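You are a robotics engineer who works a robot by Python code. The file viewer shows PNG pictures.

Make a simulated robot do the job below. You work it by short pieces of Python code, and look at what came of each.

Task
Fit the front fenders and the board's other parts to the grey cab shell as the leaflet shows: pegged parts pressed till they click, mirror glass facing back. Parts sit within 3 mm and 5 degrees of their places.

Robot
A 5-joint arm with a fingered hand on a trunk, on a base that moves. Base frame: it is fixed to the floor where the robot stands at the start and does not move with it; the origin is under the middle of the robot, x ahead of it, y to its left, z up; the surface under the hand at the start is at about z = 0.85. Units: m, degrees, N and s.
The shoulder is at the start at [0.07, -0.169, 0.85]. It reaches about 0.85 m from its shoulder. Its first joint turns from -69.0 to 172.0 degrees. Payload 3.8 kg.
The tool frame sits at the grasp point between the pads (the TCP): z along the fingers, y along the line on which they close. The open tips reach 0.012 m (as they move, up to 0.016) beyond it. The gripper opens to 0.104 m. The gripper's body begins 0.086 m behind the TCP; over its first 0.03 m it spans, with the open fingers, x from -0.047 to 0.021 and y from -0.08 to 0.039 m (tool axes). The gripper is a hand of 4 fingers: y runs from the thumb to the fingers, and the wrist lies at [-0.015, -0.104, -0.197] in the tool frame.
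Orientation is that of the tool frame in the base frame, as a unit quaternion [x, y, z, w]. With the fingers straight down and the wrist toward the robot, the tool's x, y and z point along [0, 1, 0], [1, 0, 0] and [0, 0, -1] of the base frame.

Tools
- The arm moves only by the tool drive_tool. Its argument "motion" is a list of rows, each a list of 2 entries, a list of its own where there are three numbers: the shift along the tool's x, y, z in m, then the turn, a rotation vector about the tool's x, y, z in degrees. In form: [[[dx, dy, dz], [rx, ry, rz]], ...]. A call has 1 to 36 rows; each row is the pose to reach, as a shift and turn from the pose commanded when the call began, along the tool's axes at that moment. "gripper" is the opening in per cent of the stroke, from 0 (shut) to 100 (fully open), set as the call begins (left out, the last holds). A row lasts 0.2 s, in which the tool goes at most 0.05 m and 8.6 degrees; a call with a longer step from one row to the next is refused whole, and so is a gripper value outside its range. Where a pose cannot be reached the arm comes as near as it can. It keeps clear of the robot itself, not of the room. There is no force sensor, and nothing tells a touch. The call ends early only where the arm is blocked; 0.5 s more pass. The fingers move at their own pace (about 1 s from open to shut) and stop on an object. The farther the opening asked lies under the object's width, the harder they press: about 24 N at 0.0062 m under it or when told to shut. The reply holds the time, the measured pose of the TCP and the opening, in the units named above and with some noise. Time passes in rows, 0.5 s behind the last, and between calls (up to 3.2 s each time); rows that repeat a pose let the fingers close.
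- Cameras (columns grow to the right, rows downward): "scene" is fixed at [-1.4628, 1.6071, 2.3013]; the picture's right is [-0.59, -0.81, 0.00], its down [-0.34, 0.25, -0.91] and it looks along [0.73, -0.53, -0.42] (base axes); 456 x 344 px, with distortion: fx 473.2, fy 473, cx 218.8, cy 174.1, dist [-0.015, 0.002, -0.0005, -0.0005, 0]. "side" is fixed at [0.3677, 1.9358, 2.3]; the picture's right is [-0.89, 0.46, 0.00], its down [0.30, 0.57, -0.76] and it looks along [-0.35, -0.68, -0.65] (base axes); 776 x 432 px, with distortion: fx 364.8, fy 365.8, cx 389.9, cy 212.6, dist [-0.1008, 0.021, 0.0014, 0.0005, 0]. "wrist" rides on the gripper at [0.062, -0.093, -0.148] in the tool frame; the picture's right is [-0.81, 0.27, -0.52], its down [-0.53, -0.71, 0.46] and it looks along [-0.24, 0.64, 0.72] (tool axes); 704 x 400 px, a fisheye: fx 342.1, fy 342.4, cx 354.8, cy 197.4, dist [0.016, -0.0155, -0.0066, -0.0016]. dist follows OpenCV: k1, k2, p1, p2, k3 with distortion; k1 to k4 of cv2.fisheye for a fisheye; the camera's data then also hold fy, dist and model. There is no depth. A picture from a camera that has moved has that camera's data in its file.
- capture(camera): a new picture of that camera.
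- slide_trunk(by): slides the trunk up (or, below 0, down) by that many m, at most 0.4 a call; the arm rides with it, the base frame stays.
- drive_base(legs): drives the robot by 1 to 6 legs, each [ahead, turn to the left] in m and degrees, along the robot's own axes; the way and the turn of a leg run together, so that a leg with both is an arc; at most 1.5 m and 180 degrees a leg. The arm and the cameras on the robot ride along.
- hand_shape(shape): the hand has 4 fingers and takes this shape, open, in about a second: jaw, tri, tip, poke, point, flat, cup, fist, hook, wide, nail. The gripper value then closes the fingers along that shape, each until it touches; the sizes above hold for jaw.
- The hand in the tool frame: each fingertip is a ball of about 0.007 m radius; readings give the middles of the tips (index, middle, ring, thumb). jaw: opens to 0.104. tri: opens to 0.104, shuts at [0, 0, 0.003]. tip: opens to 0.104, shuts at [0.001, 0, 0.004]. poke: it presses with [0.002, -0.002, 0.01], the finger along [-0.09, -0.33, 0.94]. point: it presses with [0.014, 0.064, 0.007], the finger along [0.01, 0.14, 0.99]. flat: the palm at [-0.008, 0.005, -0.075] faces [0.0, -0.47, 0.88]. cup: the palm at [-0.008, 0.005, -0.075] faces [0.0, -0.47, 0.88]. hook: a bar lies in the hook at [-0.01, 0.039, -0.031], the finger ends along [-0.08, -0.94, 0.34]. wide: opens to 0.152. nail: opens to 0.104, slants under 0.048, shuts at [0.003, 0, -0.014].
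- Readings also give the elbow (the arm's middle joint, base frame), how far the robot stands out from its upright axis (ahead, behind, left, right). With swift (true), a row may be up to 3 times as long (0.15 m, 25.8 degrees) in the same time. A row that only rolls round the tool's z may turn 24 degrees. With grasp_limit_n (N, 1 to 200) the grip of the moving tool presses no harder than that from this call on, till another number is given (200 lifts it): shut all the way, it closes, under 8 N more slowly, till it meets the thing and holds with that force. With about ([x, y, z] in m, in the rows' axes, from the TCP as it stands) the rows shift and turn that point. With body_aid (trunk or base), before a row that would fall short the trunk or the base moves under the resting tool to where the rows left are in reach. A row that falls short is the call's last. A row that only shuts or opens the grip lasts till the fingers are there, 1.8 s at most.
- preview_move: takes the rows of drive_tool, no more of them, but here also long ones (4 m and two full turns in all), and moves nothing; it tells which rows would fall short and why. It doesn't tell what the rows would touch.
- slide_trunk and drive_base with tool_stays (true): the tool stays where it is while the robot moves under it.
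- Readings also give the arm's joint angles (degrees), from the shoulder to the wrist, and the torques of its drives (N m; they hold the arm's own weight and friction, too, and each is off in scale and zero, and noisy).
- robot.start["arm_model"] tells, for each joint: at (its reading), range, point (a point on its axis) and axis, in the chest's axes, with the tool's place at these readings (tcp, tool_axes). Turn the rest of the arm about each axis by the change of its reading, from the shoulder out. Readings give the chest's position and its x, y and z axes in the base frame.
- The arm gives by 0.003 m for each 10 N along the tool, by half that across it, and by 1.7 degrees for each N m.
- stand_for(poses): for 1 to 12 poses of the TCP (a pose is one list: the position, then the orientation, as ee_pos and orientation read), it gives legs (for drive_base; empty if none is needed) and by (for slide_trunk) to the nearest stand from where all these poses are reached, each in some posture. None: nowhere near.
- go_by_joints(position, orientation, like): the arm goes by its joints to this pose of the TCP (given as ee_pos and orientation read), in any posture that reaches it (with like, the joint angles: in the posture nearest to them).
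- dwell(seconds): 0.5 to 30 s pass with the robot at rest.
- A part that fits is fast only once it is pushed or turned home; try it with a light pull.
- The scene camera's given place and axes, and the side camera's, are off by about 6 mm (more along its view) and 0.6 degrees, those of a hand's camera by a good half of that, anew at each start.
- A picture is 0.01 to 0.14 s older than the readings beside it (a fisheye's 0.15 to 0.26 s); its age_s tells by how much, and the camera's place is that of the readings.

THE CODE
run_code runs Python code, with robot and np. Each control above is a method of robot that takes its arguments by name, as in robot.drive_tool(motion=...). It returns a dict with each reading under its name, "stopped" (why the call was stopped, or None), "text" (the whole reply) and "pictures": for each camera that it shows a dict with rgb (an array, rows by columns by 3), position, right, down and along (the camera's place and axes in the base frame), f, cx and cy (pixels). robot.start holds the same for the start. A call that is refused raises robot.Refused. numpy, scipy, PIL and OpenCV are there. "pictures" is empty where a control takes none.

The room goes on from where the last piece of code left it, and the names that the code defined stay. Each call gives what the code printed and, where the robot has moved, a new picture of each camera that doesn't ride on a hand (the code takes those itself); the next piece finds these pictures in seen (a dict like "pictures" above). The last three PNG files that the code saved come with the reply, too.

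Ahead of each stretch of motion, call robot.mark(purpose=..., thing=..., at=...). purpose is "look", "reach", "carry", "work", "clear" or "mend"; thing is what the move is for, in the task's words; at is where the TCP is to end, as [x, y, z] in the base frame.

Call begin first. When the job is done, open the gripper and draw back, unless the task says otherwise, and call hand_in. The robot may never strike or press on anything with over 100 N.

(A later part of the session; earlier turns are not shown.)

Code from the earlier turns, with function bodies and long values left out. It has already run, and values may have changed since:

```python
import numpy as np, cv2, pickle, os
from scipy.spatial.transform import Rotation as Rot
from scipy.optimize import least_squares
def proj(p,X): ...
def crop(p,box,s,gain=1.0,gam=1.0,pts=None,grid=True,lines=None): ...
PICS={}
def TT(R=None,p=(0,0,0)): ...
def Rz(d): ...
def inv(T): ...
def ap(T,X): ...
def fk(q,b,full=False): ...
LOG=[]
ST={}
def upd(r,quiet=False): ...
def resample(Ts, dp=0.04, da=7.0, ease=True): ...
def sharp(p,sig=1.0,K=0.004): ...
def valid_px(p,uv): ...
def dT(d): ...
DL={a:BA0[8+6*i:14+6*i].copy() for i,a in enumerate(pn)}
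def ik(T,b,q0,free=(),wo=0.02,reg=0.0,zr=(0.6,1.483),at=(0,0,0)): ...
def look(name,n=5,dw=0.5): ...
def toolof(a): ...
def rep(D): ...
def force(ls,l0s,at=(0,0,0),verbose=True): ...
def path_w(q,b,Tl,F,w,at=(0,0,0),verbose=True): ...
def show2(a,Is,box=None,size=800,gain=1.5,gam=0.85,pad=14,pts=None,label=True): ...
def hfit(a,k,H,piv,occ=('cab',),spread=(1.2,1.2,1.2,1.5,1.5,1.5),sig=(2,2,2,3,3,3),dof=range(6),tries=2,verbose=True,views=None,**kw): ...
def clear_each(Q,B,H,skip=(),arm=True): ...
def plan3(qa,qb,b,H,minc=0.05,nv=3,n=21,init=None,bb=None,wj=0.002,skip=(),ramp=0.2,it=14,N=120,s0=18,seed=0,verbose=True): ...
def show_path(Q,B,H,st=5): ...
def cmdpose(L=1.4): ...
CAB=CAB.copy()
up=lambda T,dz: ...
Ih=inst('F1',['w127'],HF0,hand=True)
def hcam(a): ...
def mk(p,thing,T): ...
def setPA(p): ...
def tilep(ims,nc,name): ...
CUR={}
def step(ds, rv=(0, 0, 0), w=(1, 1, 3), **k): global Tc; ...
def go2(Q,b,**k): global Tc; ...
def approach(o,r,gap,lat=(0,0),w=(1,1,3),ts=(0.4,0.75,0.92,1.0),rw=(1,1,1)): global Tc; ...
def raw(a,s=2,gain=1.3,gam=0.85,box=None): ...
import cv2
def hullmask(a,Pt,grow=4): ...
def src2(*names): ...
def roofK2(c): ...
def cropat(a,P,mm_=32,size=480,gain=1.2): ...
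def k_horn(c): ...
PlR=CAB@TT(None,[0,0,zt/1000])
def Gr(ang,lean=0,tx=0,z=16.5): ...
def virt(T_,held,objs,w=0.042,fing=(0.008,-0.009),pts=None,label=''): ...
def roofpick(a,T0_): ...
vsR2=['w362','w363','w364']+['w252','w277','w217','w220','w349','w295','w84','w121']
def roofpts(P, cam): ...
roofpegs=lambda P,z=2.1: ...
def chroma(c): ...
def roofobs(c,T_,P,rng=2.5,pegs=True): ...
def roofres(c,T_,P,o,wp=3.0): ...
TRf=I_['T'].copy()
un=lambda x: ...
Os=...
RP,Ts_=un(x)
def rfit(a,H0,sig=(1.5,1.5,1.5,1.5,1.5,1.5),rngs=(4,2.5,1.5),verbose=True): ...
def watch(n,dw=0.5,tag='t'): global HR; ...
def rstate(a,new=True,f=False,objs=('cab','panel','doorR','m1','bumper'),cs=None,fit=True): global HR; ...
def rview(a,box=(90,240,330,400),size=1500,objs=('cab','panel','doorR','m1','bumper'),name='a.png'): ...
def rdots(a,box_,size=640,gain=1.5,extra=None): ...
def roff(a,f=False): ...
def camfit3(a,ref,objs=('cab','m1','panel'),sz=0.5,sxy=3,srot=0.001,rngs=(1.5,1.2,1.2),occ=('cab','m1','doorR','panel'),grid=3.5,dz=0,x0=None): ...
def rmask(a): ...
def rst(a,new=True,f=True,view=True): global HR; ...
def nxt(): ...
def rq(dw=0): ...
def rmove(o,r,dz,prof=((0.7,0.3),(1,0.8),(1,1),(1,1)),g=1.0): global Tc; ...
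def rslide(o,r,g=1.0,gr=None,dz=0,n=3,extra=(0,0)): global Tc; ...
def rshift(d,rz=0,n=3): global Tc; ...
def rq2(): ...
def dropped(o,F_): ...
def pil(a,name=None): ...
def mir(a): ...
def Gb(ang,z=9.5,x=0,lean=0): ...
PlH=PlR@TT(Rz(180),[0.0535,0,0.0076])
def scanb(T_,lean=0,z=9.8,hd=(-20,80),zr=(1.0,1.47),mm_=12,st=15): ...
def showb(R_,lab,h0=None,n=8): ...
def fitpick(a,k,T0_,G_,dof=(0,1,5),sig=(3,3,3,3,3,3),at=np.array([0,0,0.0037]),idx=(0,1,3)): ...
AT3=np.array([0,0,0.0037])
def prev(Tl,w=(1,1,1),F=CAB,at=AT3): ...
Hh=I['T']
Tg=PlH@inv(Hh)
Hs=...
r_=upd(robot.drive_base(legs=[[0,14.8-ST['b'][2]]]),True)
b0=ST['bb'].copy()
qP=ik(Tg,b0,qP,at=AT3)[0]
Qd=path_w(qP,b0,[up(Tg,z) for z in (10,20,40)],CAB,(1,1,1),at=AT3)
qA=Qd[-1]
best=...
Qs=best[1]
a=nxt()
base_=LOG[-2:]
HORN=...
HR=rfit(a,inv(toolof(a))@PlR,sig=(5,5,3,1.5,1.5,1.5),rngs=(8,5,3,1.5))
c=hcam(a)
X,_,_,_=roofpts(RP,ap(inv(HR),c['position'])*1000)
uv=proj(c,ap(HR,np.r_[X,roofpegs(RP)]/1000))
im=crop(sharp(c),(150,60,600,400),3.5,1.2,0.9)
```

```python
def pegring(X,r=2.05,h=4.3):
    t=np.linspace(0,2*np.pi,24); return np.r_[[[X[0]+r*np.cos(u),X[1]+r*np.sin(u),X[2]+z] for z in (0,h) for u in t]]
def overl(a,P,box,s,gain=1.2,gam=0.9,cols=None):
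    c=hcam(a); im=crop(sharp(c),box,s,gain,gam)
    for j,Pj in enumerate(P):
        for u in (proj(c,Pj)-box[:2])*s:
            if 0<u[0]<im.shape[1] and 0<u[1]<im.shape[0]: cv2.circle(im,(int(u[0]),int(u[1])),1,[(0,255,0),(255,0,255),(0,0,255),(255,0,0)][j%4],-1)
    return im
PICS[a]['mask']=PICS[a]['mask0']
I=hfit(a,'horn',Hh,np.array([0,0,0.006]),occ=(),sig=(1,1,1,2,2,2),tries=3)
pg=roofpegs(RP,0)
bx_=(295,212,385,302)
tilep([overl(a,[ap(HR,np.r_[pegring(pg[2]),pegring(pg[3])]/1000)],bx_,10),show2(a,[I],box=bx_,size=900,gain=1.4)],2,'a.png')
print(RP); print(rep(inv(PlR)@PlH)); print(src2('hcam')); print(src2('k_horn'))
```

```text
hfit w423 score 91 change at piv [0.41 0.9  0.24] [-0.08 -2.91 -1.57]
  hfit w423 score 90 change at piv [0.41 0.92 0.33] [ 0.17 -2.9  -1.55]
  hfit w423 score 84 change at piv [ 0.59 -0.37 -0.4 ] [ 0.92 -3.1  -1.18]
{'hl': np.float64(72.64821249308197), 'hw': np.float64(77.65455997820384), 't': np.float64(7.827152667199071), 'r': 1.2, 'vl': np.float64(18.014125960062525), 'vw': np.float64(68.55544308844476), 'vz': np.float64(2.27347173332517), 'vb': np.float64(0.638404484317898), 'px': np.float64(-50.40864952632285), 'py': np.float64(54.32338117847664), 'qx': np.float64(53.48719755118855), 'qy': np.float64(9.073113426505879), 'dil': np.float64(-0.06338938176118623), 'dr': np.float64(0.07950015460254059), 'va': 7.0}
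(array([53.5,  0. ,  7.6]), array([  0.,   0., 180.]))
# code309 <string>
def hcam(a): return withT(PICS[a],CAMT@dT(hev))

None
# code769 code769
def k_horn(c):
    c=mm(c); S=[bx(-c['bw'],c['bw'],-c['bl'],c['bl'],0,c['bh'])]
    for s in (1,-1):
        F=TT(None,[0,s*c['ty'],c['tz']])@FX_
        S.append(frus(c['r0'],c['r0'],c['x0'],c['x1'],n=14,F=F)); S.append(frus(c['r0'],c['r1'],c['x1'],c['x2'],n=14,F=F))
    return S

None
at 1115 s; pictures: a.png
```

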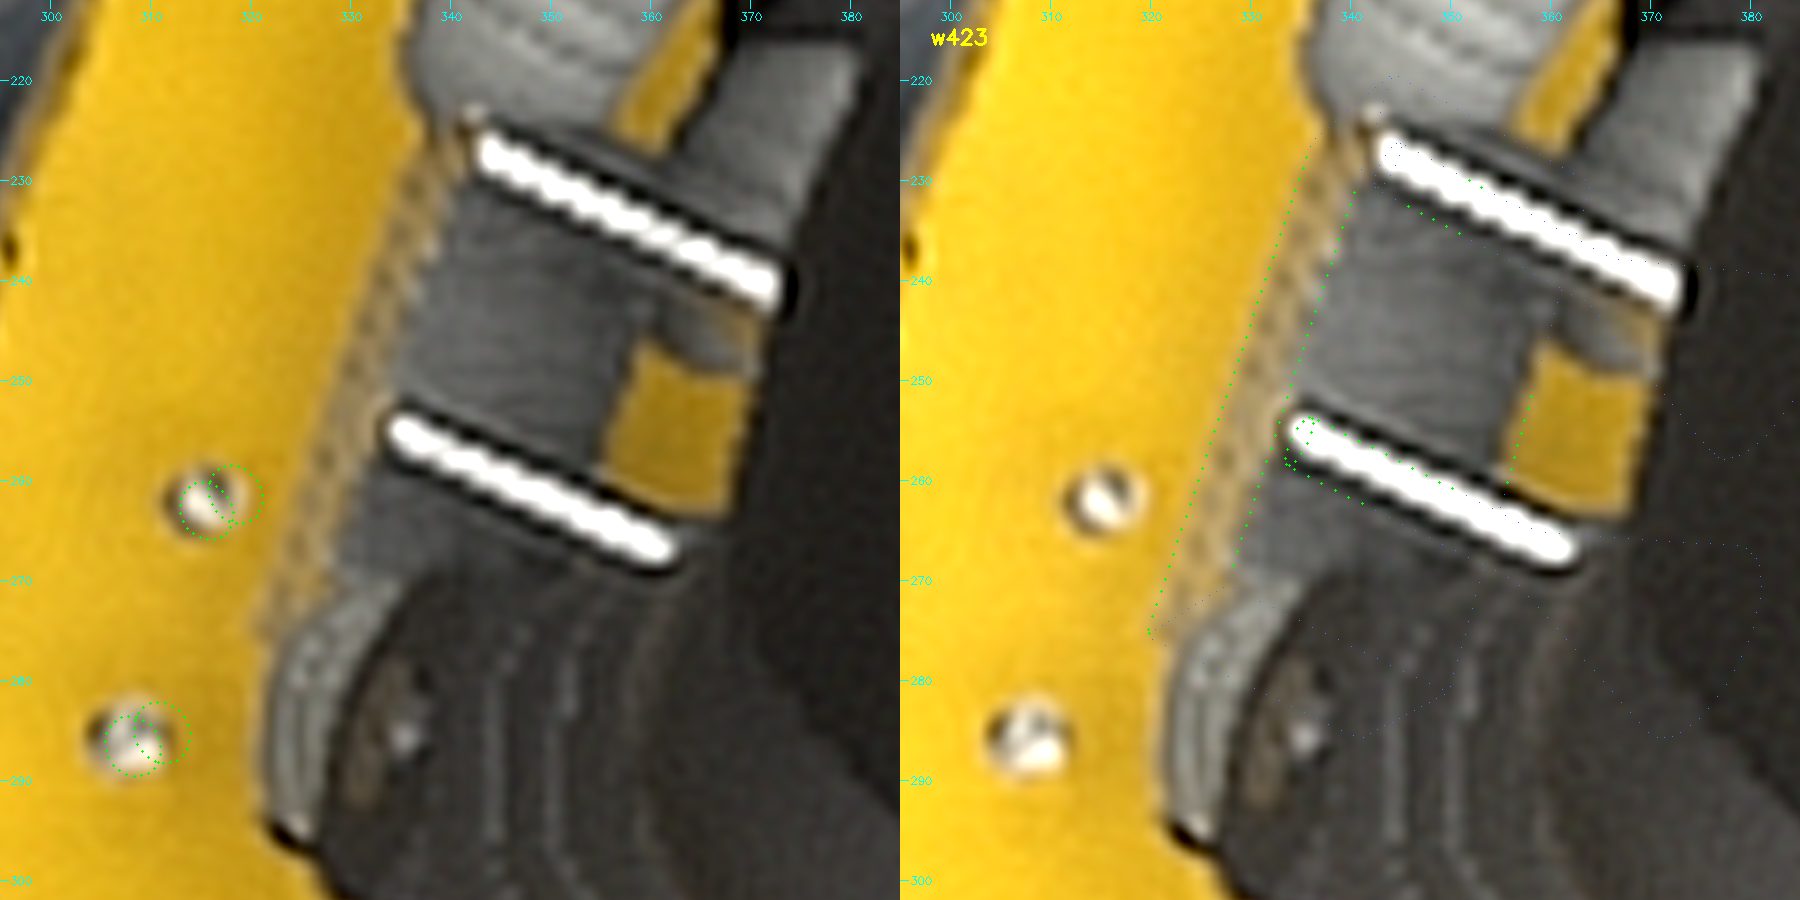

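```python
Hh=I['T']
def pegcent(c,u0,R=6):
    Ch=chroma(c); u0=np.array(u0,float)
    for it in range(4):
        yy,xx=np.mgrid[int(u0[1]-R-3):int(u0[1]+R+4),int(u0[0]-R-3):int(u0[0]+R+4)]; yy=np.clip(yy,0,399); xx=np.clip(xx,0,703); rr=np.hypot(xx-u0[0],yy-u0[1]); Y=Ch[0][yy,xx]; bg=np.median(Y[(rr>R)&(rr<R+2.5)])
        w=np.clip((bg-Y)/bg-0.2,0,0.5)*(rr<R); u0=np.array([(w*xx).sum(),(w*yy).sum()])/w.sum()
    return u0
def backp(c,T_,u,z):
    s=least_squares(lambda x:proj(c,ap(T_,np.array([[x[0],x[1],z]])/1000))[0]-u,[0.,0.]); return np.r_[s.x,z]
c=hcam(a); pg=roofpegs(RP); PE={}
for i in (0,2,3):
    u=pegcent(c,proj(c,ap(HR,pg[i][None]/1000))[0]+[-1.5,0.5]); PE[i]=backp(c,HR,u,RP['t']+1.9); print(i,u.round(2),PE[i].round(2),(PE[i]-pg[i]).round(2))
HH=np.array([[0,-0.009,0],[0,0.009,0]]); PEGH=np.array([[*PE[2][:2],RP['t']],[*PE[3][:2],RP['t']]])
def hoff(a):
    P=inv(HR)@Hh; o=ap(P,HH)*1000-PEGH; r=np.degrees(Rot.from_matrix(P[:3,:3]@Rz(180)).as_rotvec())
    CUR.update(a=a,H=Hh,F=toolof(a)@HR,at=ap(Hh,HH.mean(0)),holes=HH,Pl=PlH)
    ft=ap(inv(HR),np.array(PICS[a]['r']['fingertips'])[[0,1,3]])*1000
    print(a,'holes (roof axes)',o.round(2).tolist(),'deg',r.round(2),'tips z above roof',(ft[:,2]-RP['t']).round(1),'roof vs kin',*rep(inv(PlR)@withT0(a)@HR),'w',PICS[a]['r']['gripper_width']); return o,r
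def withT0(a):
    d=DL[a].copy(); DL[a]=np.zeros(6); T_=toolof(a); DL[a]=d; return T_
o,r=hoff(a)
print((ap(inv(Hh),np.array(PICS[a]['r']['fingertips']))*1000).round(1))
print(src2('predict'))
```

```text
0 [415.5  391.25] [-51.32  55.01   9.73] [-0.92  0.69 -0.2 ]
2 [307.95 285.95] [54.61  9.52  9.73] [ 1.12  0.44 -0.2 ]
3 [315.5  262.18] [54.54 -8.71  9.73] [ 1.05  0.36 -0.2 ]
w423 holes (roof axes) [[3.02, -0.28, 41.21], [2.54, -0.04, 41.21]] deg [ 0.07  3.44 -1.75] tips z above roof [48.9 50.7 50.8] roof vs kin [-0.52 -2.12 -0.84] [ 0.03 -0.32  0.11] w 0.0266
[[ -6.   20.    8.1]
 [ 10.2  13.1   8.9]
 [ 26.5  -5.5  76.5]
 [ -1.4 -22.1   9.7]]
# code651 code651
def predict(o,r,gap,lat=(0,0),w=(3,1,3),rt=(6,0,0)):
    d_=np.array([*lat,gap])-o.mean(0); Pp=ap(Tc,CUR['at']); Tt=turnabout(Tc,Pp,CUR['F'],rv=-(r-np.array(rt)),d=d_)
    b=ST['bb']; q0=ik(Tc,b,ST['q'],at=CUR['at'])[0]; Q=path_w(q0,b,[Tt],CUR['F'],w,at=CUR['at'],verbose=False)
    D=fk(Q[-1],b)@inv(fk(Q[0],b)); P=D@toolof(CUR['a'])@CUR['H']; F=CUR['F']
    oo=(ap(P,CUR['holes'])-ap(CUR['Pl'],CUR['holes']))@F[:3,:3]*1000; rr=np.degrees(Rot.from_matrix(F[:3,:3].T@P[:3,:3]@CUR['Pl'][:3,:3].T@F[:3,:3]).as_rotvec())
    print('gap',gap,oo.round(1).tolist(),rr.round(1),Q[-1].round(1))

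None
at 1115 s; pictures: none, as the robot has not moved
```

```python
print(src2('src2')); print(src2('roofres')); print(src2('roofpts'))
g=globals(); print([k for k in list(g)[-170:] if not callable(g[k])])
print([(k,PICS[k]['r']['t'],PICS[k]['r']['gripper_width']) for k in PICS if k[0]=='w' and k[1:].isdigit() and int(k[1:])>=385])
```

```text
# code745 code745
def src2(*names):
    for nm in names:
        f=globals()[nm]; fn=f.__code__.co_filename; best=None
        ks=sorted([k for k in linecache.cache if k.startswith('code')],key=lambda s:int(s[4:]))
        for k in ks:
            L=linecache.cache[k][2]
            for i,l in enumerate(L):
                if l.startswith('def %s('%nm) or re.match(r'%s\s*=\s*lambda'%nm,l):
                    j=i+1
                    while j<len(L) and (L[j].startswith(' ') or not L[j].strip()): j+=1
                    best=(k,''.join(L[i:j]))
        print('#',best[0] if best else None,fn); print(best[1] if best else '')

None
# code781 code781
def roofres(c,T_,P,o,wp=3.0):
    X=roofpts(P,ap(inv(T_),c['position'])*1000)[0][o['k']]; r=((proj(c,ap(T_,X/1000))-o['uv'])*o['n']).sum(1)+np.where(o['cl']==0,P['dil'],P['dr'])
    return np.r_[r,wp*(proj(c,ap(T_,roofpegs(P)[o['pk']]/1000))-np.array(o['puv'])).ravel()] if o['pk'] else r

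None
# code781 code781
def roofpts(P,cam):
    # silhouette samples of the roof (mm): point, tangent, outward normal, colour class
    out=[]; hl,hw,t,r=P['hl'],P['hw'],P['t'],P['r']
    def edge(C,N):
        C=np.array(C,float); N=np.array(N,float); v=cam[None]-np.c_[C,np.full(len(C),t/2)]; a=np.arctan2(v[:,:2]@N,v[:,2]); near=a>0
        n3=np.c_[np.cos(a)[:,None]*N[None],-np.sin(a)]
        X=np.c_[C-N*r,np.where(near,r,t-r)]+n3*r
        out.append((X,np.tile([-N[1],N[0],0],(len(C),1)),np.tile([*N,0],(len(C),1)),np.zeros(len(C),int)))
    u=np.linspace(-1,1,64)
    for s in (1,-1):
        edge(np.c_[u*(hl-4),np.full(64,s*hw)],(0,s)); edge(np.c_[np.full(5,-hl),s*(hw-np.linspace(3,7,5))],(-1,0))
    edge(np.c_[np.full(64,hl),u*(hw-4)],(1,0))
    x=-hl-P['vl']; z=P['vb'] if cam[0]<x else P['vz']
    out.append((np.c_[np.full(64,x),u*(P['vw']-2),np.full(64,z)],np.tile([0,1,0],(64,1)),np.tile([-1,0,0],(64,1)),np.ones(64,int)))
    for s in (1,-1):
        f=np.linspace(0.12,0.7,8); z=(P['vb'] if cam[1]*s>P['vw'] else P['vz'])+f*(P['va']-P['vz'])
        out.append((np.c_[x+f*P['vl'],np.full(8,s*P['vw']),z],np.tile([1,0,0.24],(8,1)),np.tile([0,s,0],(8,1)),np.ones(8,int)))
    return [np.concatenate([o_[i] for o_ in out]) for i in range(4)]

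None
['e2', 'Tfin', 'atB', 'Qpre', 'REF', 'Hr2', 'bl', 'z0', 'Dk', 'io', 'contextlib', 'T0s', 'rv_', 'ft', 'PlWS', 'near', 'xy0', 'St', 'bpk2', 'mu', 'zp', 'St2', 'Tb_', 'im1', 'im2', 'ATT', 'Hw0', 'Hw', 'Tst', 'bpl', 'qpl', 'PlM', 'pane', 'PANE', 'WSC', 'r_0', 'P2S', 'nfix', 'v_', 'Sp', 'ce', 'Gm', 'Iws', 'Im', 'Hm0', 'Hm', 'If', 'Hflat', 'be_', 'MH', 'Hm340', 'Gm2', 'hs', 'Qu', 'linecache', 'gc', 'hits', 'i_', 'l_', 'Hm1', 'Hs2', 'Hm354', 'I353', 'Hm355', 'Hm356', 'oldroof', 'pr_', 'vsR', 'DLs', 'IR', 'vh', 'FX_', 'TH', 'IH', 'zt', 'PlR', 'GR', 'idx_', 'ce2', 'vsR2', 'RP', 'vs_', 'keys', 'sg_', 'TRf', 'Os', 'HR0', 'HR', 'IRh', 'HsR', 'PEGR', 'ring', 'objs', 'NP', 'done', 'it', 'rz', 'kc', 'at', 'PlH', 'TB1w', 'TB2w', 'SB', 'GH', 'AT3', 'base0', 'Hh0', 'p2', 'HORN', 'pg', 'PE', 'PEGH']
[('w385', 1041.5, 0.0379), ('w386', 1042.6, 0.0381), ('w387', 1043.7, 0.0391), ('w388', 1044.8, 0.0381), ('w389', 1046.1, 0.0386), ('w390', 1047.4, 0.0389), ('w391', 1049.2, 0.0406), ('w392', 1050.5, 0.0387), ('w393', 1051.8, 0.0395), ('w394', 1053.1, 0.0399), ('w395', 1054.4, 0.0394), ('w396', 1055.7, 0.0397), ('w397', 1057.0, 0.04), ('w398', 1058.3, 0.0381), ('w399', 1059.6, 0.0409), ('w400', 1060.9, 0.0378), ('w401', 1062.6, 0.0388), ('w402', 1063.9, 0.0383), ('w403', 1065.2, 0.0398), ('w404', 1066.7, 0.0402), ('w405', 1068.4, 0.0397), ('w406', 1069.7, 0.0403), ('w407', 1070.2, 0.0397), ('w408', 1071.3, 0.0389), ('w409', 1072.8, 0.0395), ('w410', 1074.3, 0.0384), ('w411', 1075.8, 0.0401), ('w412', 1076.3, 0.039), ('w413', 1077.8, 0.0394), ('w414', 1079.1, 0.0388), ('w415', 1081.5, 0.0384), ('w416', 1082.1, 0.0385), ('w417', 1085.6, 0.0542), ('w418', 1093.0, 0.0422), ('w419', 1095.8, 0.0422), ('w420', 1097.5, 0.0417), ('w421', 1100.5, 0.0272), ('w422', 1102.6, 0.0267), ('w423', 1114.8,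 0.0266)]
at 1115 s; pictures: none, as the robot has not moved
```

```python
print(vsR2, type(TRf), type(Os))
VV=[]
for v in list(vsR2):
    try:
        T_=TRf[v] if isinstance(TRf,dict) else TRf
        Hv=rfit(v,inv(toolof(v))@T_,sig=(3,3,3,1.5,1.5,1.5),rngs=(4,2.5,1.5)); VV.append((v,Hv))
    except Exception as e: print(v,e)
for v in ['w417']:
    Hv=rfit(v,inv(toolof(v))@PlR,sig=(3,3,3,1.5,1.5,1.5),rngs=(5,2.5,1.5)); VV.append((v,Hv))
VV.append((a,HR)); ims=[]
for v,Hv in VV:
    c=hcam(v); cam=ap(inv(Hv),c['position'])*1000; print(v,'cam in roof',cam.round(0))
    for i in range(4):
        u0=proj(c,ap(Hv,pg[i][None]/1000))[0]
        if not valid_px(c,u0[None]+5*np.array([[1,0],[-1,0],[0,1],[0,-1]])).all() and v!=a: continue
        if v==a and i==1: continue
        R=3.3/np.linalg.norm(pg[i]-cam)*342+2.0
        u=pegcent(c,u0,R)
        if not np.isfinite(u).all(): continue
        print('    ',i,(backp(c,Hv,u,RP['t']+2.1)-pg[i]).round(2)[:2])
        bx_=(int(u0[0])-10,int(u0[1])-10,int(u0[0])+10,int(u0[1])+10); im=overl(v,[ap(Hv,pegring(roofpegs(RP,0)[i])/1000)],bx_,12.001); cv2.putText(im,v+' %d'%i,(30,230),0,0.6,(0,0,255),2); ims.append(im[:240,:240])
tilep(ims[:32],8,'a.png')
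```

```text
['w362', 'w363', 'w364', 'w252', 'w277', 'w217', 'w220', 'w349', 'w295', 'w84', 'w121'] <class 'numpy.ndarray'> <class 'list'>
 rfit w362 258 med 0.16 pegs [0, 1, 2, 3] [-0.01  0.03 -0.2   0.71  0.13  0.26  0.13  0.22] d [ 0.08 -0.96  2.64  0.15  0.44  0.22] sd [0.16 0.15 0.46 0.33 0.38 0.1 ]
 rfit w363 176 med 0.12 pegs [0, 1] [-0.01  0.46  0.17  0.01] d [ 0.77  0.43 -0.39 -0.31  0.37 -0.05] sd [0.08 0.08 0.17 0.19 0.21 0.06]
 rfit w364 175 med 0.15 pegs [0, 1] [-0.21  0.53  0.7   0.  ] d [ 0.8   0.   -0.02 -0.44  0.56 -0.02] sd [0.07 0.08 0.18 0.2  0.21 0.05]
 rfit w252 143 med 0.13 pegs [1, 2, 3] [-0.35 -0.03 -0.05  0.25 -0.03  0.17] d [ 0.77  0.08  0.38 -0.24  0.58 -0.27] sd [0.1  0.19 0.46 0.14 0.35 0.13]
 rfit w277 265 med 0.14 pegs [0, 1, 2, 3] [ 0.03  0.01  0.66  0.05  0.26 -0.04  0.5  -0.19] d [ 0.35 -0.18  0.14 -0.08 -0.26  0.  ] sd [0.24 0.09 0.21 0.1  0.07 0.08]
 rfit w217 179 med 0.14 pegs [1, 2, 3] [-0.67  0.52  0.17 -0.05  0.06 -0.06] d [-1.71 -0.28 -1.04 -0.6  -0.41  0.23] sd [0.72 0.28 0.72 0.18 0.14 0.11]
 rfit w220 165 med 0.09 pegs [1, 2, 3] [-0.98  1.21 -0.14  0.77 -0.06  0.45] d [-0.55  0.33  0.38  0.04  0.19 -0.15] sd [0.72 0.31 0.42 0.14 0.09 0.13]
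 rfit w349 186 med 0.15 pegs [0, 1] [-5.59  2.82 -0.03  0.64] d [ 0.66  1.35 -0.1  -0.08 -0.21 -0.18] sd [0.13 2.07 1.11 0.2  0.18 0.14]
 rfit w295 143 med 0.10 pegs [2, 3] [ 0.06 -0.61  0.17 -0.49] d [ 0.5   0.35  1.48 -0.63 -1.95 -0.17] sd [0.29 0.44 0.92 0.97 1.16 0.16]
 rfit w84 275 med 0.19 pegs [0, 1] [ 0.08 -0.42  0.05  0.39] d [ 2.47  2.05 -0.98  0.29 -0.05  0.17] sd [0.87 0.53 0.43 0.12 0.09 0.14]
 rfit w121 282 med 0.13 pegs [] [] d [ 2.24  1.52 -0.15 -0.07 -0.32 -0.24] sd [0.95 1.35 0.94 0.15 0.17 0.2 ]
 rfit w417 180 med 0.27 pegs [0, 1] [-0.26  0.18 -0.02  0.4 ] d [ 0.55  0.89  0.37  0.36  0.39 -0.08] sd [0.07 0.13 0.24 0.17 0.19 0.08]
w362 cam in roof [ -83. -104.  435.]
     0 [-0.01  0.04]
     1 [-0.19  0.87]
     2 [-0.3   0.22]
     3 [-0.27  0.17]
w363 cam in roof [ -81. -108.  185.]
     0 [-0.17  0.34]
     1 [-0.08 -0.05]
w364 cam in roof [-90. -99. 156.]
     0 [-0.06  0.49]
     1 [-0.29 -0.18]
w252 cam in roof [-60. -42. 140.]
     1 [ 0.03 -0.13]
     2 [0.16 0.06]
     3 [0.11 0.04]
w277 cam in roof [-264.    6.  206.]
     0 [-0.01  0.02]
     1 [-0.41  0.57]
     2 [-0.35  0.2 ]
     3 [-0.88  0.35]
w217 cam in roof [278.  33. 241.]
     1 [-1.74 -0.23]
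     2 [ 0.21 -0.06]
     3 [0.12 0.02]
w220 cam in roof [274.  37. 145.]
     1 [-5.93 -1.7 ]
     2 [-0.91 -0.44]
     3 [-0.51 -0.3 ]
w349 cam in roof [ -73. -379.  193.]
     0 [-0.39 33.  ]
     1 [-0.6   0.63]
     2 [11.07 22.01]
     3 [-1.55  8.47]
w295 cam in roof [ 35.  -1. 439.]
     2 [-0.71 -0.18]
     3 [-0.64 -0.  ]
w84 cam in roof [-372. -224.  168.]
     0 [-1.23 -0.71]
     1 [1.03 0.49]
     2 [33.29 13.84]
     3 [34.86 10.19]
w121 cam in roof [-365. -498.  337.]
     0 [-1.34  0.17]
     1 [0.04 0.29]
     2 [-1.72 -0.58]
code837:6: RuntimeWarning: invalid value encountered in divide
  w=np.clip((bg-Y)/bg-0.2,0,0.5)*(rr<R); u0=np.array([(w*xx).sum(),(w*yy).sum()])/w.sum()
Traceback (most recent call last):
  File "code839", line 18, in <module>
    u=pegcent(c,u0,R)
  File "code837", line 5, in pegcent
    yy,xx=np.mgrid[int(u0[1]-R-3):int(u0[1]+R+4),int(u0[0]-R-3):int(u0[0]+R+4)]; yy=np.clip(yy,0,399); xx=np.clip(xx,0,703); rr=np.hypot(xx-u0[0],yy-u0[1]); Y=Ch[0][yy,xx]; bg=np.median(Y[(rr>R)&(rr<R+2.5)])
                   ~~~^^^^^^^^^^^
ValueError: cannot convert float NaN to integer
at 1115 s; pictures: none, as the robot has not moved
```

```python
def rfit2(a,H0,pegs,sig=(3,3,3,0.7,0.7,0.7),we=0.25,wp=3.0,off=(0,0),bias=None,verbose=True,R=6):
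    c=hcam(a); A=TT(None,[0.053,0,0.008]); x=np.zeros(6); un=lambda x:H0@A@dT(x*np.r_[[1e-3]*3,[np.pi/180]*3])@inv(A)
    U=[pegcent(c,proj(c,ap(H0,pg[i][None]/1000))[0]+off,R) for i in pegs]
    for rng in (3,2):
        o=roofobs(c,un(x),RP,rng,pegs=False); bi=0 if bias is None else bias[o['k']]
        f=lambda x:np.r_[we*(roofres(c,un(x),RP,o)-bi),wp*(proj(c,ap(un(x),pg[list(pegs)]/1000))-np.array(U)).ravel() if len(pegs) else [],x/np.array(sig)*0.8]
        s=least_squares(f,x,loss='soft_l1',f_scale=0.5,max_nfev=15); x=s.x
    e=roofres(c,un(x),RP,o); n_=len(e); grp={'left':(0,64),'fl':(64,69),'right':(69,133),'fr':(133,138),'rear':(138,202),'visor':(202,266),'vl':(266,274),'vr':(274,282)}
    if verbose: print(' rfit2',a,'d',x.round(2),'pegres',(s.fun[n_:-6]/wp).round(2),{k:(int(((o['k']>=lo)&(o['k']<hi)).sum()),round(float(np.median(e[(o['k']>=lo)&(o['k']<hi)])),2)) for k,(lo,hi) in grp.items() if ((o['k']>=lo)&(o['k']<hi)).any()})
    return un(x),o,e
PICS[a]['mask']=PICS[a]['mask0']*(1-hullmask(a,ap(Hh,HORN),3))
HRa=HR.copy()
for we in (0.5,0.2,0.05):
    H2_,o_,e_=rfit2(a,HRa,(0,2,3),off=(-1.5,0.5),we=we); print('  vs kin',*rep(inv(PlR)@withT0(a)@H2_), 'horn',(ap(inv(H2_)@Hh,HH)*1000-[[53.49,9.07,7.83],[53.49,-9.07,7.83]]).round(2).tolist())
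c=hcam(a); X=roofpts(RP,ap(inv(H2_),c['position'])*1000)[0]
ims=[overl(a,[ap(H2_,X/1000)],bx_,6.001) for bx_ in [(265,170,365,270),(230,300,330,400),(380,300,480,400)]]
tilep(ims,3,'a.png')
```

```text
rfit2 w423 d [ 0.2   0.2   0.45  0.34 -0.06 -0.16] pegres [-0.38 -0.57  1.75 -0.01  1.56  0.1 ] {'left': (14, 0.24), 'right': (11, -0.22), 'rear': (64, 0.11), 'visor': (50, 0.09)}
  vs kin [-0.31 -1.72 -0.44] [ 0.36 -0.38 -0.04] horn [[3.96, 0.21, 40.7], [3.46, 0.36, 40.8]]
 rfit2 w423 d [ 0.9   0.61  0.65  0.65  0.27 -0.21] pegres [-0.21 -0.15  0.82  0.01  0.63  0.11] {'left': (13, 0.84), 'right': (11, -0.87), 'rear': (64, 1.01), 'visor': (50, 0.46)}
  vs kin [ 0.33 -1.22  0.07] [ 0.68 -0.04 -0.09] horn [[3.02, 0.02, 40.48], [2.54, 0.17, 40.68]]
 rfit2 w423 d [ 1.61  1.08  1.3   0.27  0.58 -0.06] pegres [-0.05 -0.02  0.09  0.05 -0.02 -0.02] {'left': (13, 1.57), 'right': (11, -0.28), 'rear': (64, 1.75), 'visor': (50, 1.07)}
  vs kin [ 1.   -0.94  1.01] [0.3  0.26 0.05] horn [[2.13, -0.73, 39.9], [1.59, -0.58, 39.97]]
at 1115 s; pictures: a.png
```

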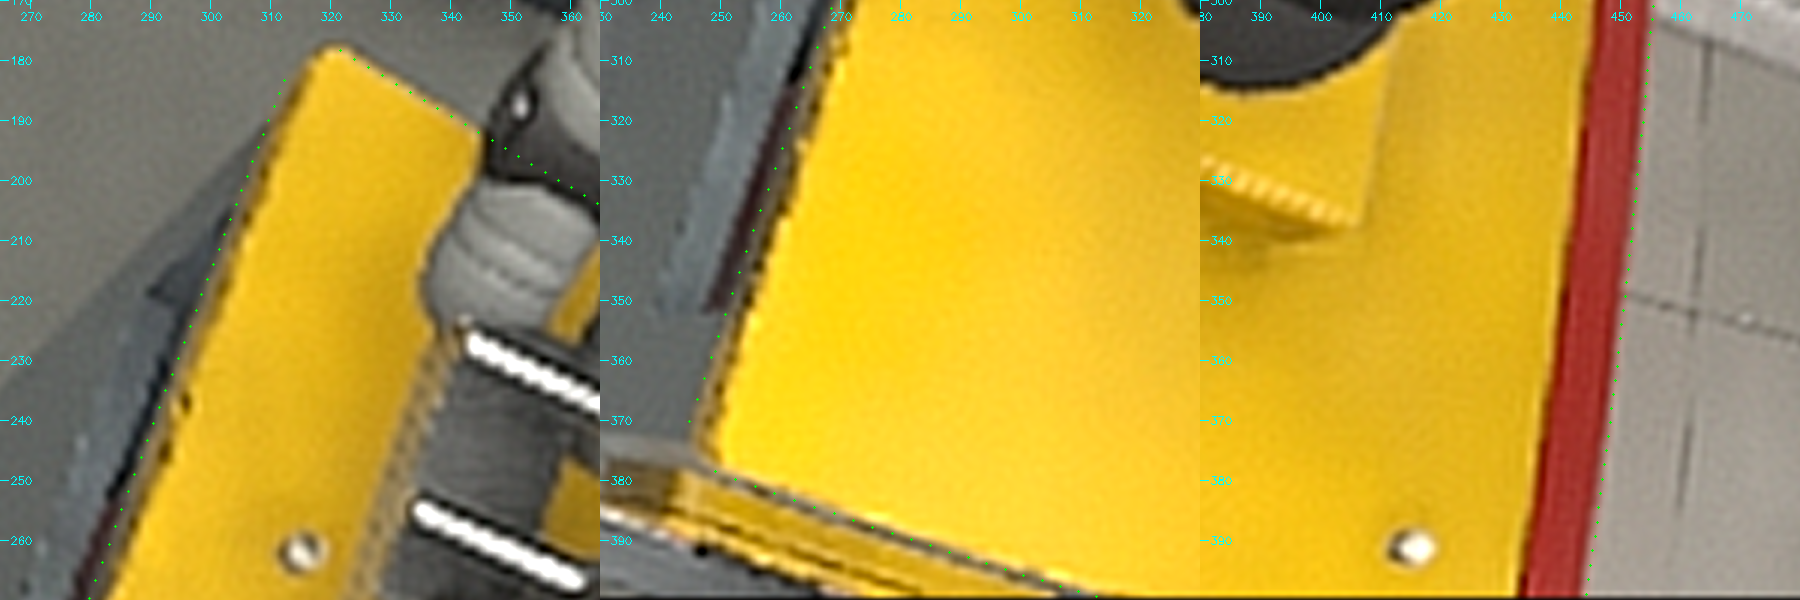

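```python
HR=H2_; BI=np.zeros(282)
for lo,hi in [(0,64),(69,133),(138,202),(202,266)]:
    k_=(o_['k']>=lo)&(o_['k']<hi); BI[lo:hi]=np.median(e_[k_])
PEGH=np.array([[RP['qx'],RP['qy'],RP['t']],[RP['qx'],-RP['qy'],RP['t']]])
o,r=hoff(a)
ROOFW=withT0(a)@HR
mk('carry','horn',PlH@inv(Hh))
approach(o,r,11,lat=(0,0),w=(1,1,1),ts=(0.3,0.6,0.82,0.95,1.0))
def hst(a,new=True,fit=True,pegs=(),f=False):
    global HR,Hh,Ih,ROOFW
    if new: look(a,5,0.5)
    if 'mask0' not in PICS[a]: PICS[a]['mask0']=PICS[a]['mask'].copy()
    PICS[a]['mask']=PICS[a]['mask0']*(1-hullmask(a,ap(Hh,HORN),3))
    HR=rfit2(a,inv(withT0(a))@ROOFW,pegs,sig=(2,2,1.5,0.4,0.4,0.4),we=1.0,bias=BI)[0]; PICS[a]['mask']=PICS[a]['mask0']
    if fit: Ih=hfit(a,'horn',Hh,np.array([0,0,0.006]),occ=(),sig=(0.7,0.7,0.5,1.5,2,2),tries=2); Hh=Ih['T']
    o,r=hoff(a)
    if f: print('F',force(LOG[-2:],base_,CUR['at'],verbose=False).round(1))
    return o,r
def hview(a,name='a.png',bx_=(295,205,385,295)):
    pg0=roofpegs(RP,0); hole=[pegring(np.array([0,y,0]),2.05,0)/1000 for y in (-9,9)]
    bs=np.r_[[[x,y,z] for z in (0,10.1) for x in (-6.86,6.86) for y in np.linspace(-16.87,16.87,30)]]/1000
    tilep([overl(a,[ap(HR,np.r_[pegring(pg0[2]),pegring(pg0[3])]/1000),ap(Hh,np.r_[hole[0],hole[1]]),ap(Hh,bs)],bx_,10.001),raw(a,s=10.001,gain=1.3,box=bx_)],2,name)
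a=nxt(); o,r=hst(a); base_=LOG[-2:]; hview(a)
```

```text
w423 holes (roof axes) [[2.13, -0.73, 39.9], [1.6, -0.58, 39.97]] deg [-0.2   2.86 -1.7 ] tips z above roof [47.8 49.4 49.5] roof vs kin [ 1.   -0.94  1.01] [0.3  0.26 0.05] w 0.0266
end q [  27.3   42.9   73.5 -103.3   82.6] mm 0.00 deg [-1.67  1.15 -0.62]
nudge t 1116.3 None w 0.0249 tq [11.32 10.81  6.16  0.43 -0.04] []
 rfit2 w424 d [-0.74  0.15  1.35 -0.27 -0.3  -0.  ] pegres [] {'left': (12, 1.5), 'right': (9, -0.4), 'rear': (64, 1.73), 'visor': (41, 1.1)}
  hfit w424 score 84 change at piv [-0.09 -0.1  -0.13] [-0.32  0.25  1.65]
  hfit w424 score 83 change at piv [-0.1   0.01 -0.09] [-0.1   0.48  1.68]
w424 holes (roof axes) [[-1.35, -0.32, 8.91], [-1.04, -0.17, 9.25]] deg [-1.08  1.28  0.95] tips z above roof [18.2 18.  18.6] roof vs kin [ 0.31 -0.83  2.08] [ 0.03 -0.04  0.05] w 0.026
at 1117 s; pictures: scene, side, a.png
```

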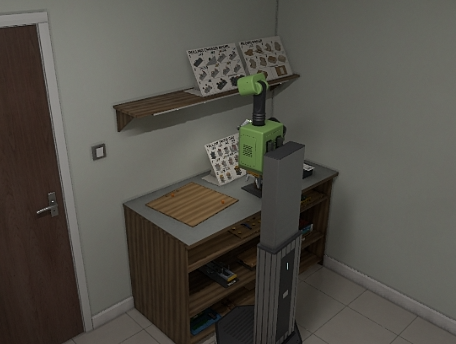

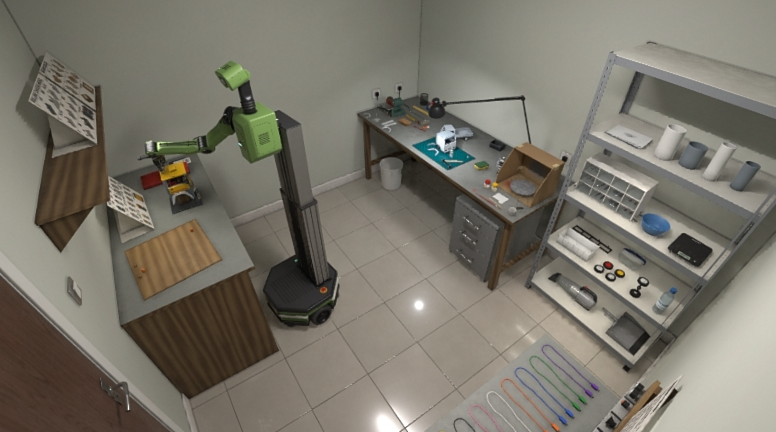

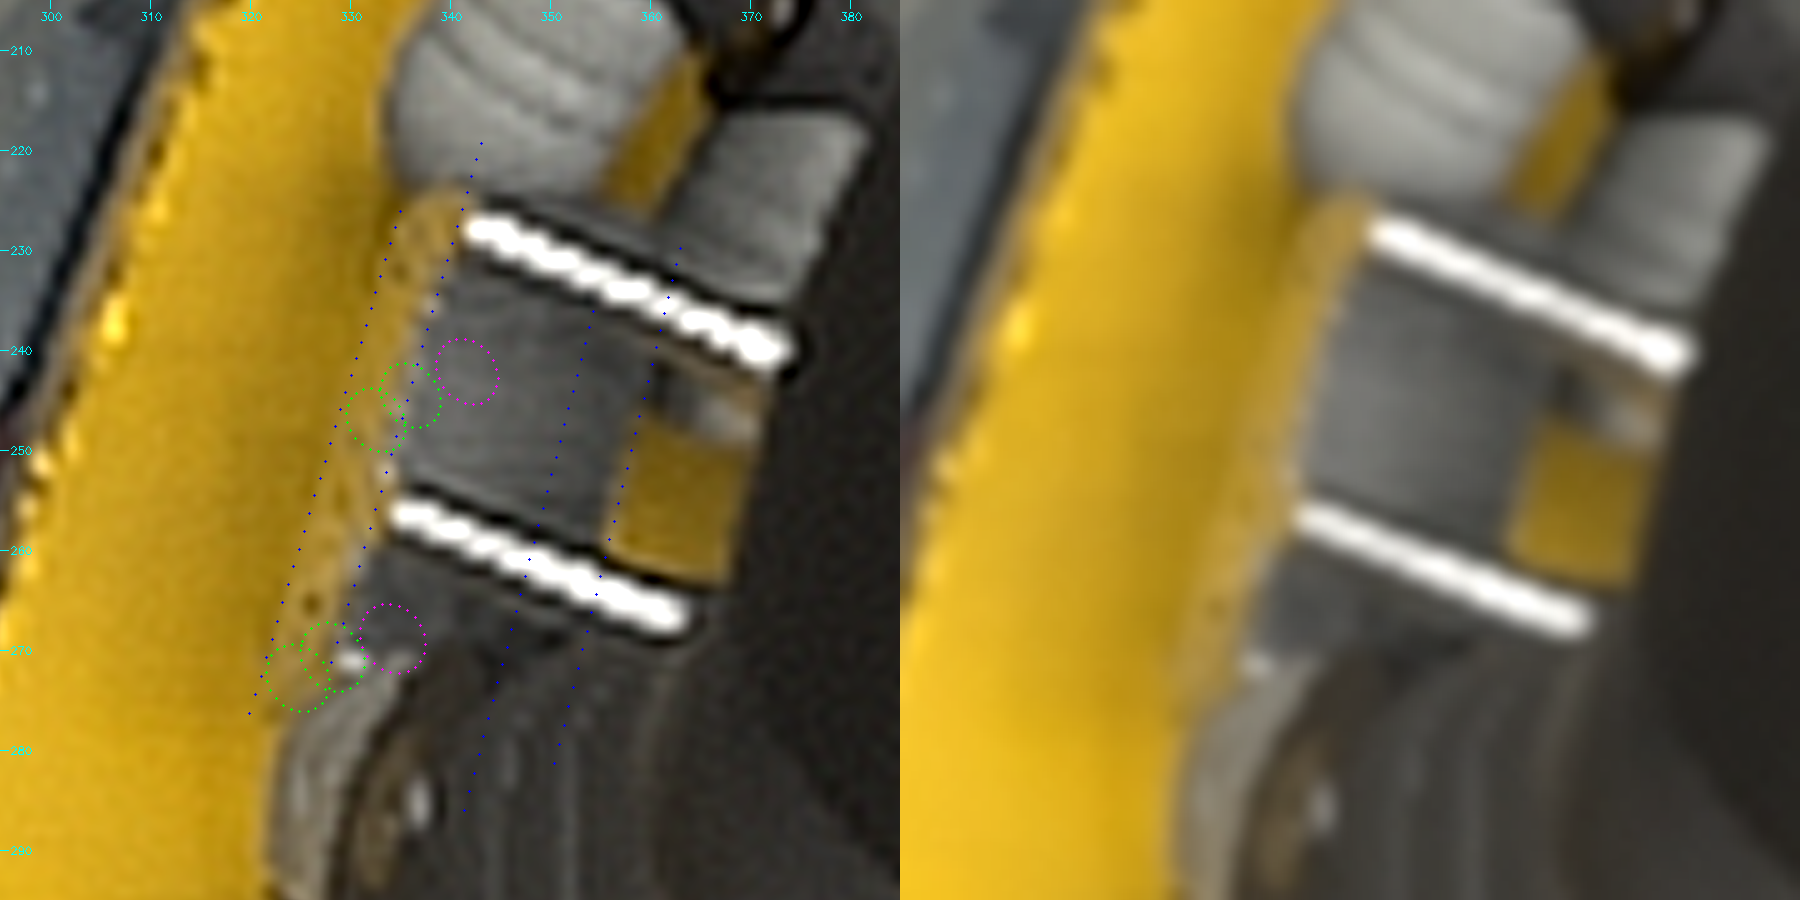

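```python
approach(o,r,5.3,lat=(0.1,-0.3),w=(1,1,1),ts=(0.6,0.9,1.0),rw=(0.0,0.0,0.5))
a=nxt(); o,r=hst(a,f=True); hview(a); print((ap(inv(Hh),np.array(PICS[a]['r']['fingertips']))*1000).round(1))
```

```text
end q [  27.5   42.7   72.6 -102.7   83. ] mm 0.00 deg [ 0.29 -0.2   0.1 ]
nudge t 1117.9 None w 0.0256 tq [11.05 11.17  6.66  0.35  0.  ] []
 rfit2 w425 d [-0.01  0.94  1.71 -0.39 -0.45 -0.03] pegres [] {'left': (11, 1.53), 'right': (8, -0.39), 'rear': (64, 1.84), 'visor': (37, 1.08)}
  hfit w425 score 75 change at piv [-0.11  0.34  0.09] [ 0.42 -1.25  0.72]
  hfit w425 score 72 change at piv [-0.16  0.33  0.09] [ 0.44 -0.9   0.69]
w425 holes (roof axes) [[-0.37, -0.63, 5.17], [0.1, -0.47, 5.54]] deg [-1.2   2.6   1.48] tips z above roof [13.4 14.  14. ] roof vs kin [ 1.07 -0.04  2.3 ] [-0.09 -0.19  0.03] w 0.0252
F [-0.3  1.4  0.5]
[[ -7.2  19.7   7.9]
 [ 11.7  13.6   7.8]
 [ 27.7  -6.7  76.1]
 [ -1.4 -22.    9.2]]
at 1118 s; pictures: scene, side, a.png
```

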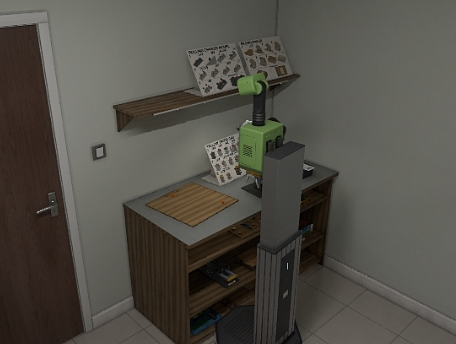

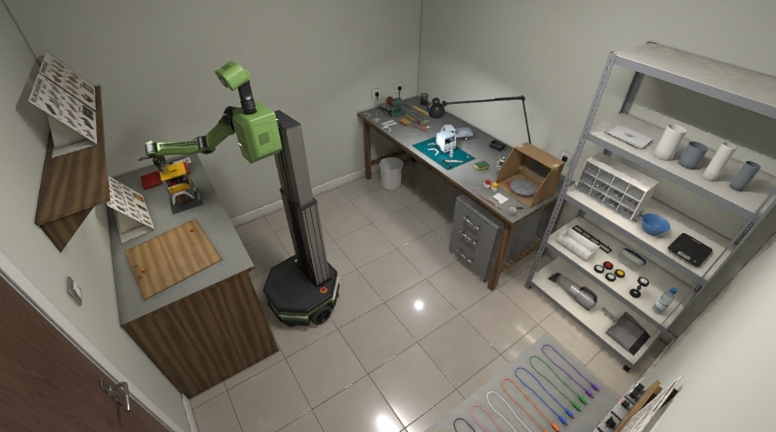

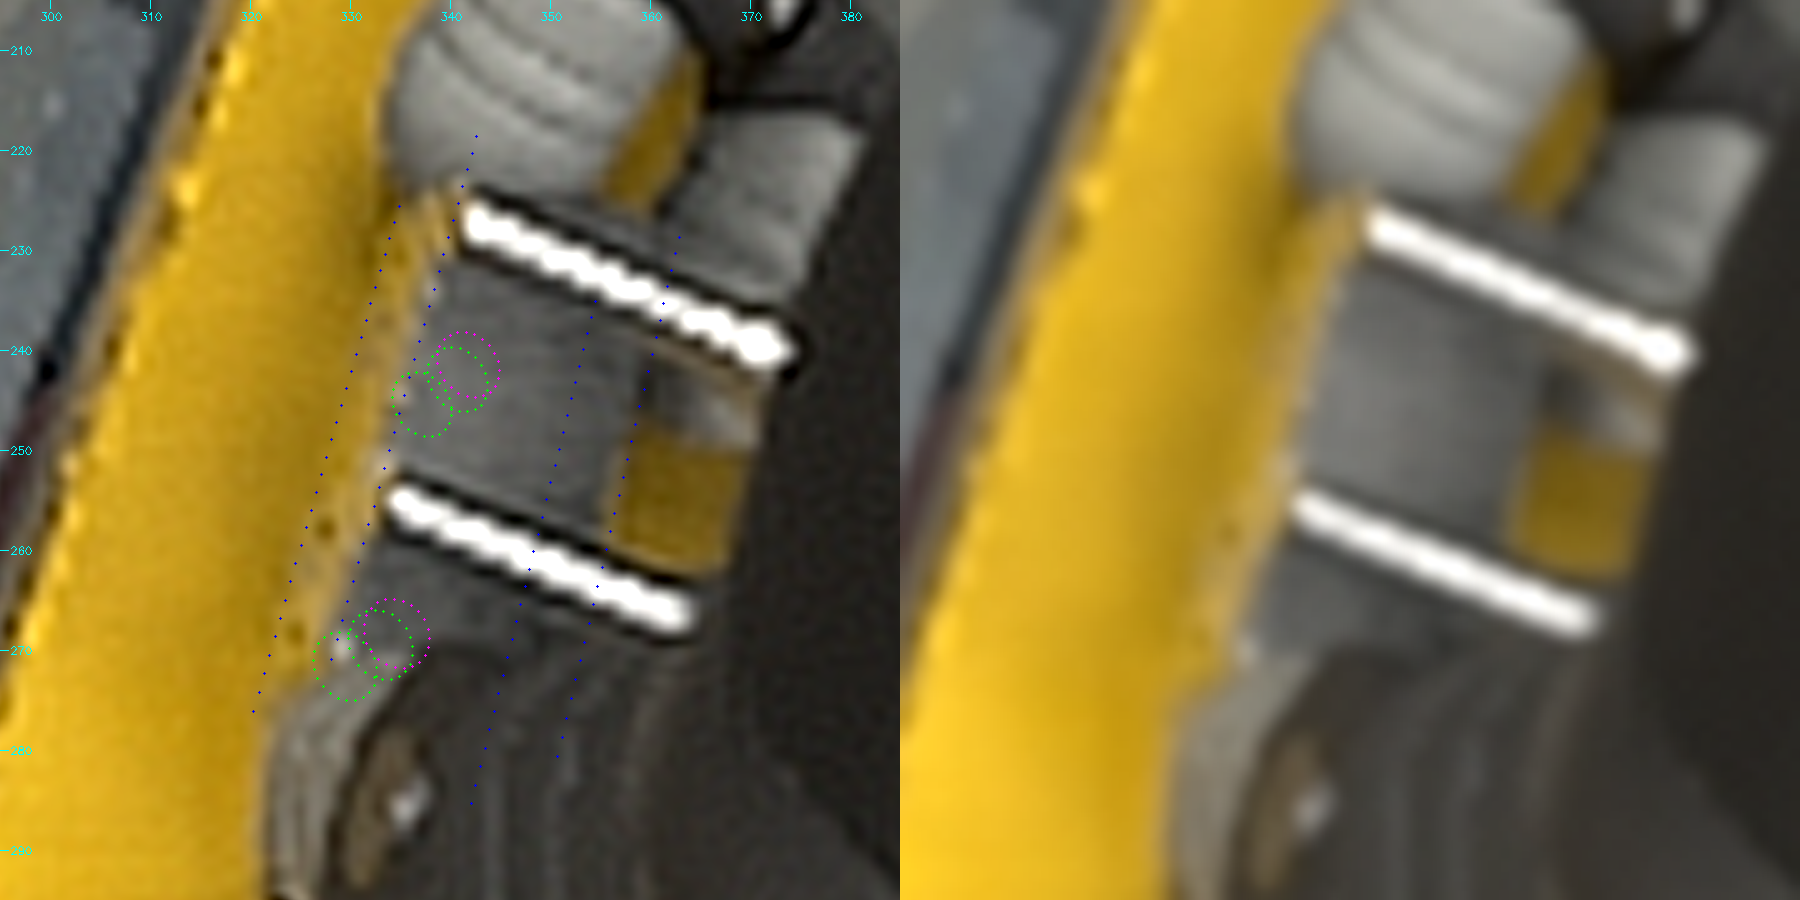

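```python
mk('work','horn',PlH@inv(Hh))
step([(0.1,0,-1.5),(0.1,0,-3),(0.1,0,-4.6)],w=(1,1,1))
a=nxt(); o,r=hst(a,f=True); hview(a); print((ap(inv(Hh),np.array(PICS[a]['r']['fingertips']))*1000).round(1))
```

```text
end q [  27.3   42.5   72.1 -102.    83.3] mm 0.00 deg [ 0.09 -0.06  0.03]
nudge t 1119.5 None w 0.0261 tq [11.89 10.53  6.43  0.43  0.03] []
 rfit2 w426 d [-0.65  1.03  1.77 -0.38 -0.23  0.02] pegres [] {'left': (10, 1.48), 'right': (8, -0.36), 'rear': (64, 1.74), 'visor': (34, 1.1)}
  hfit w426 score 74 change at piv [-0.03  0.04  0.08] [0.42 2.18 0.33]
  hfit w426 score 68 change at piv [0.93 0.1  0.1 ] [ 0.06 -4.82 -0.48]
w426 holes (roof axes) [[-0.47, -0.99, 0.91], [0.05, -0.83, 1.35]] deg [-1.43  0.04  1.64] tips z above roof [9.1 8.7 9.8] roof vs kin [0.39 0.   2.57] [-0.08  0.03  0.08] w 0.0243
F [0.3 0.6 0.1]
[[ -7.1  19.8   7.4]
 [ 10.6  13.2   7.2]
 [ 25.   -6.4  77.1]
 [ -1.6 -22.    9.2]]
at 1120 s; pictures: scene, side, a.png
```

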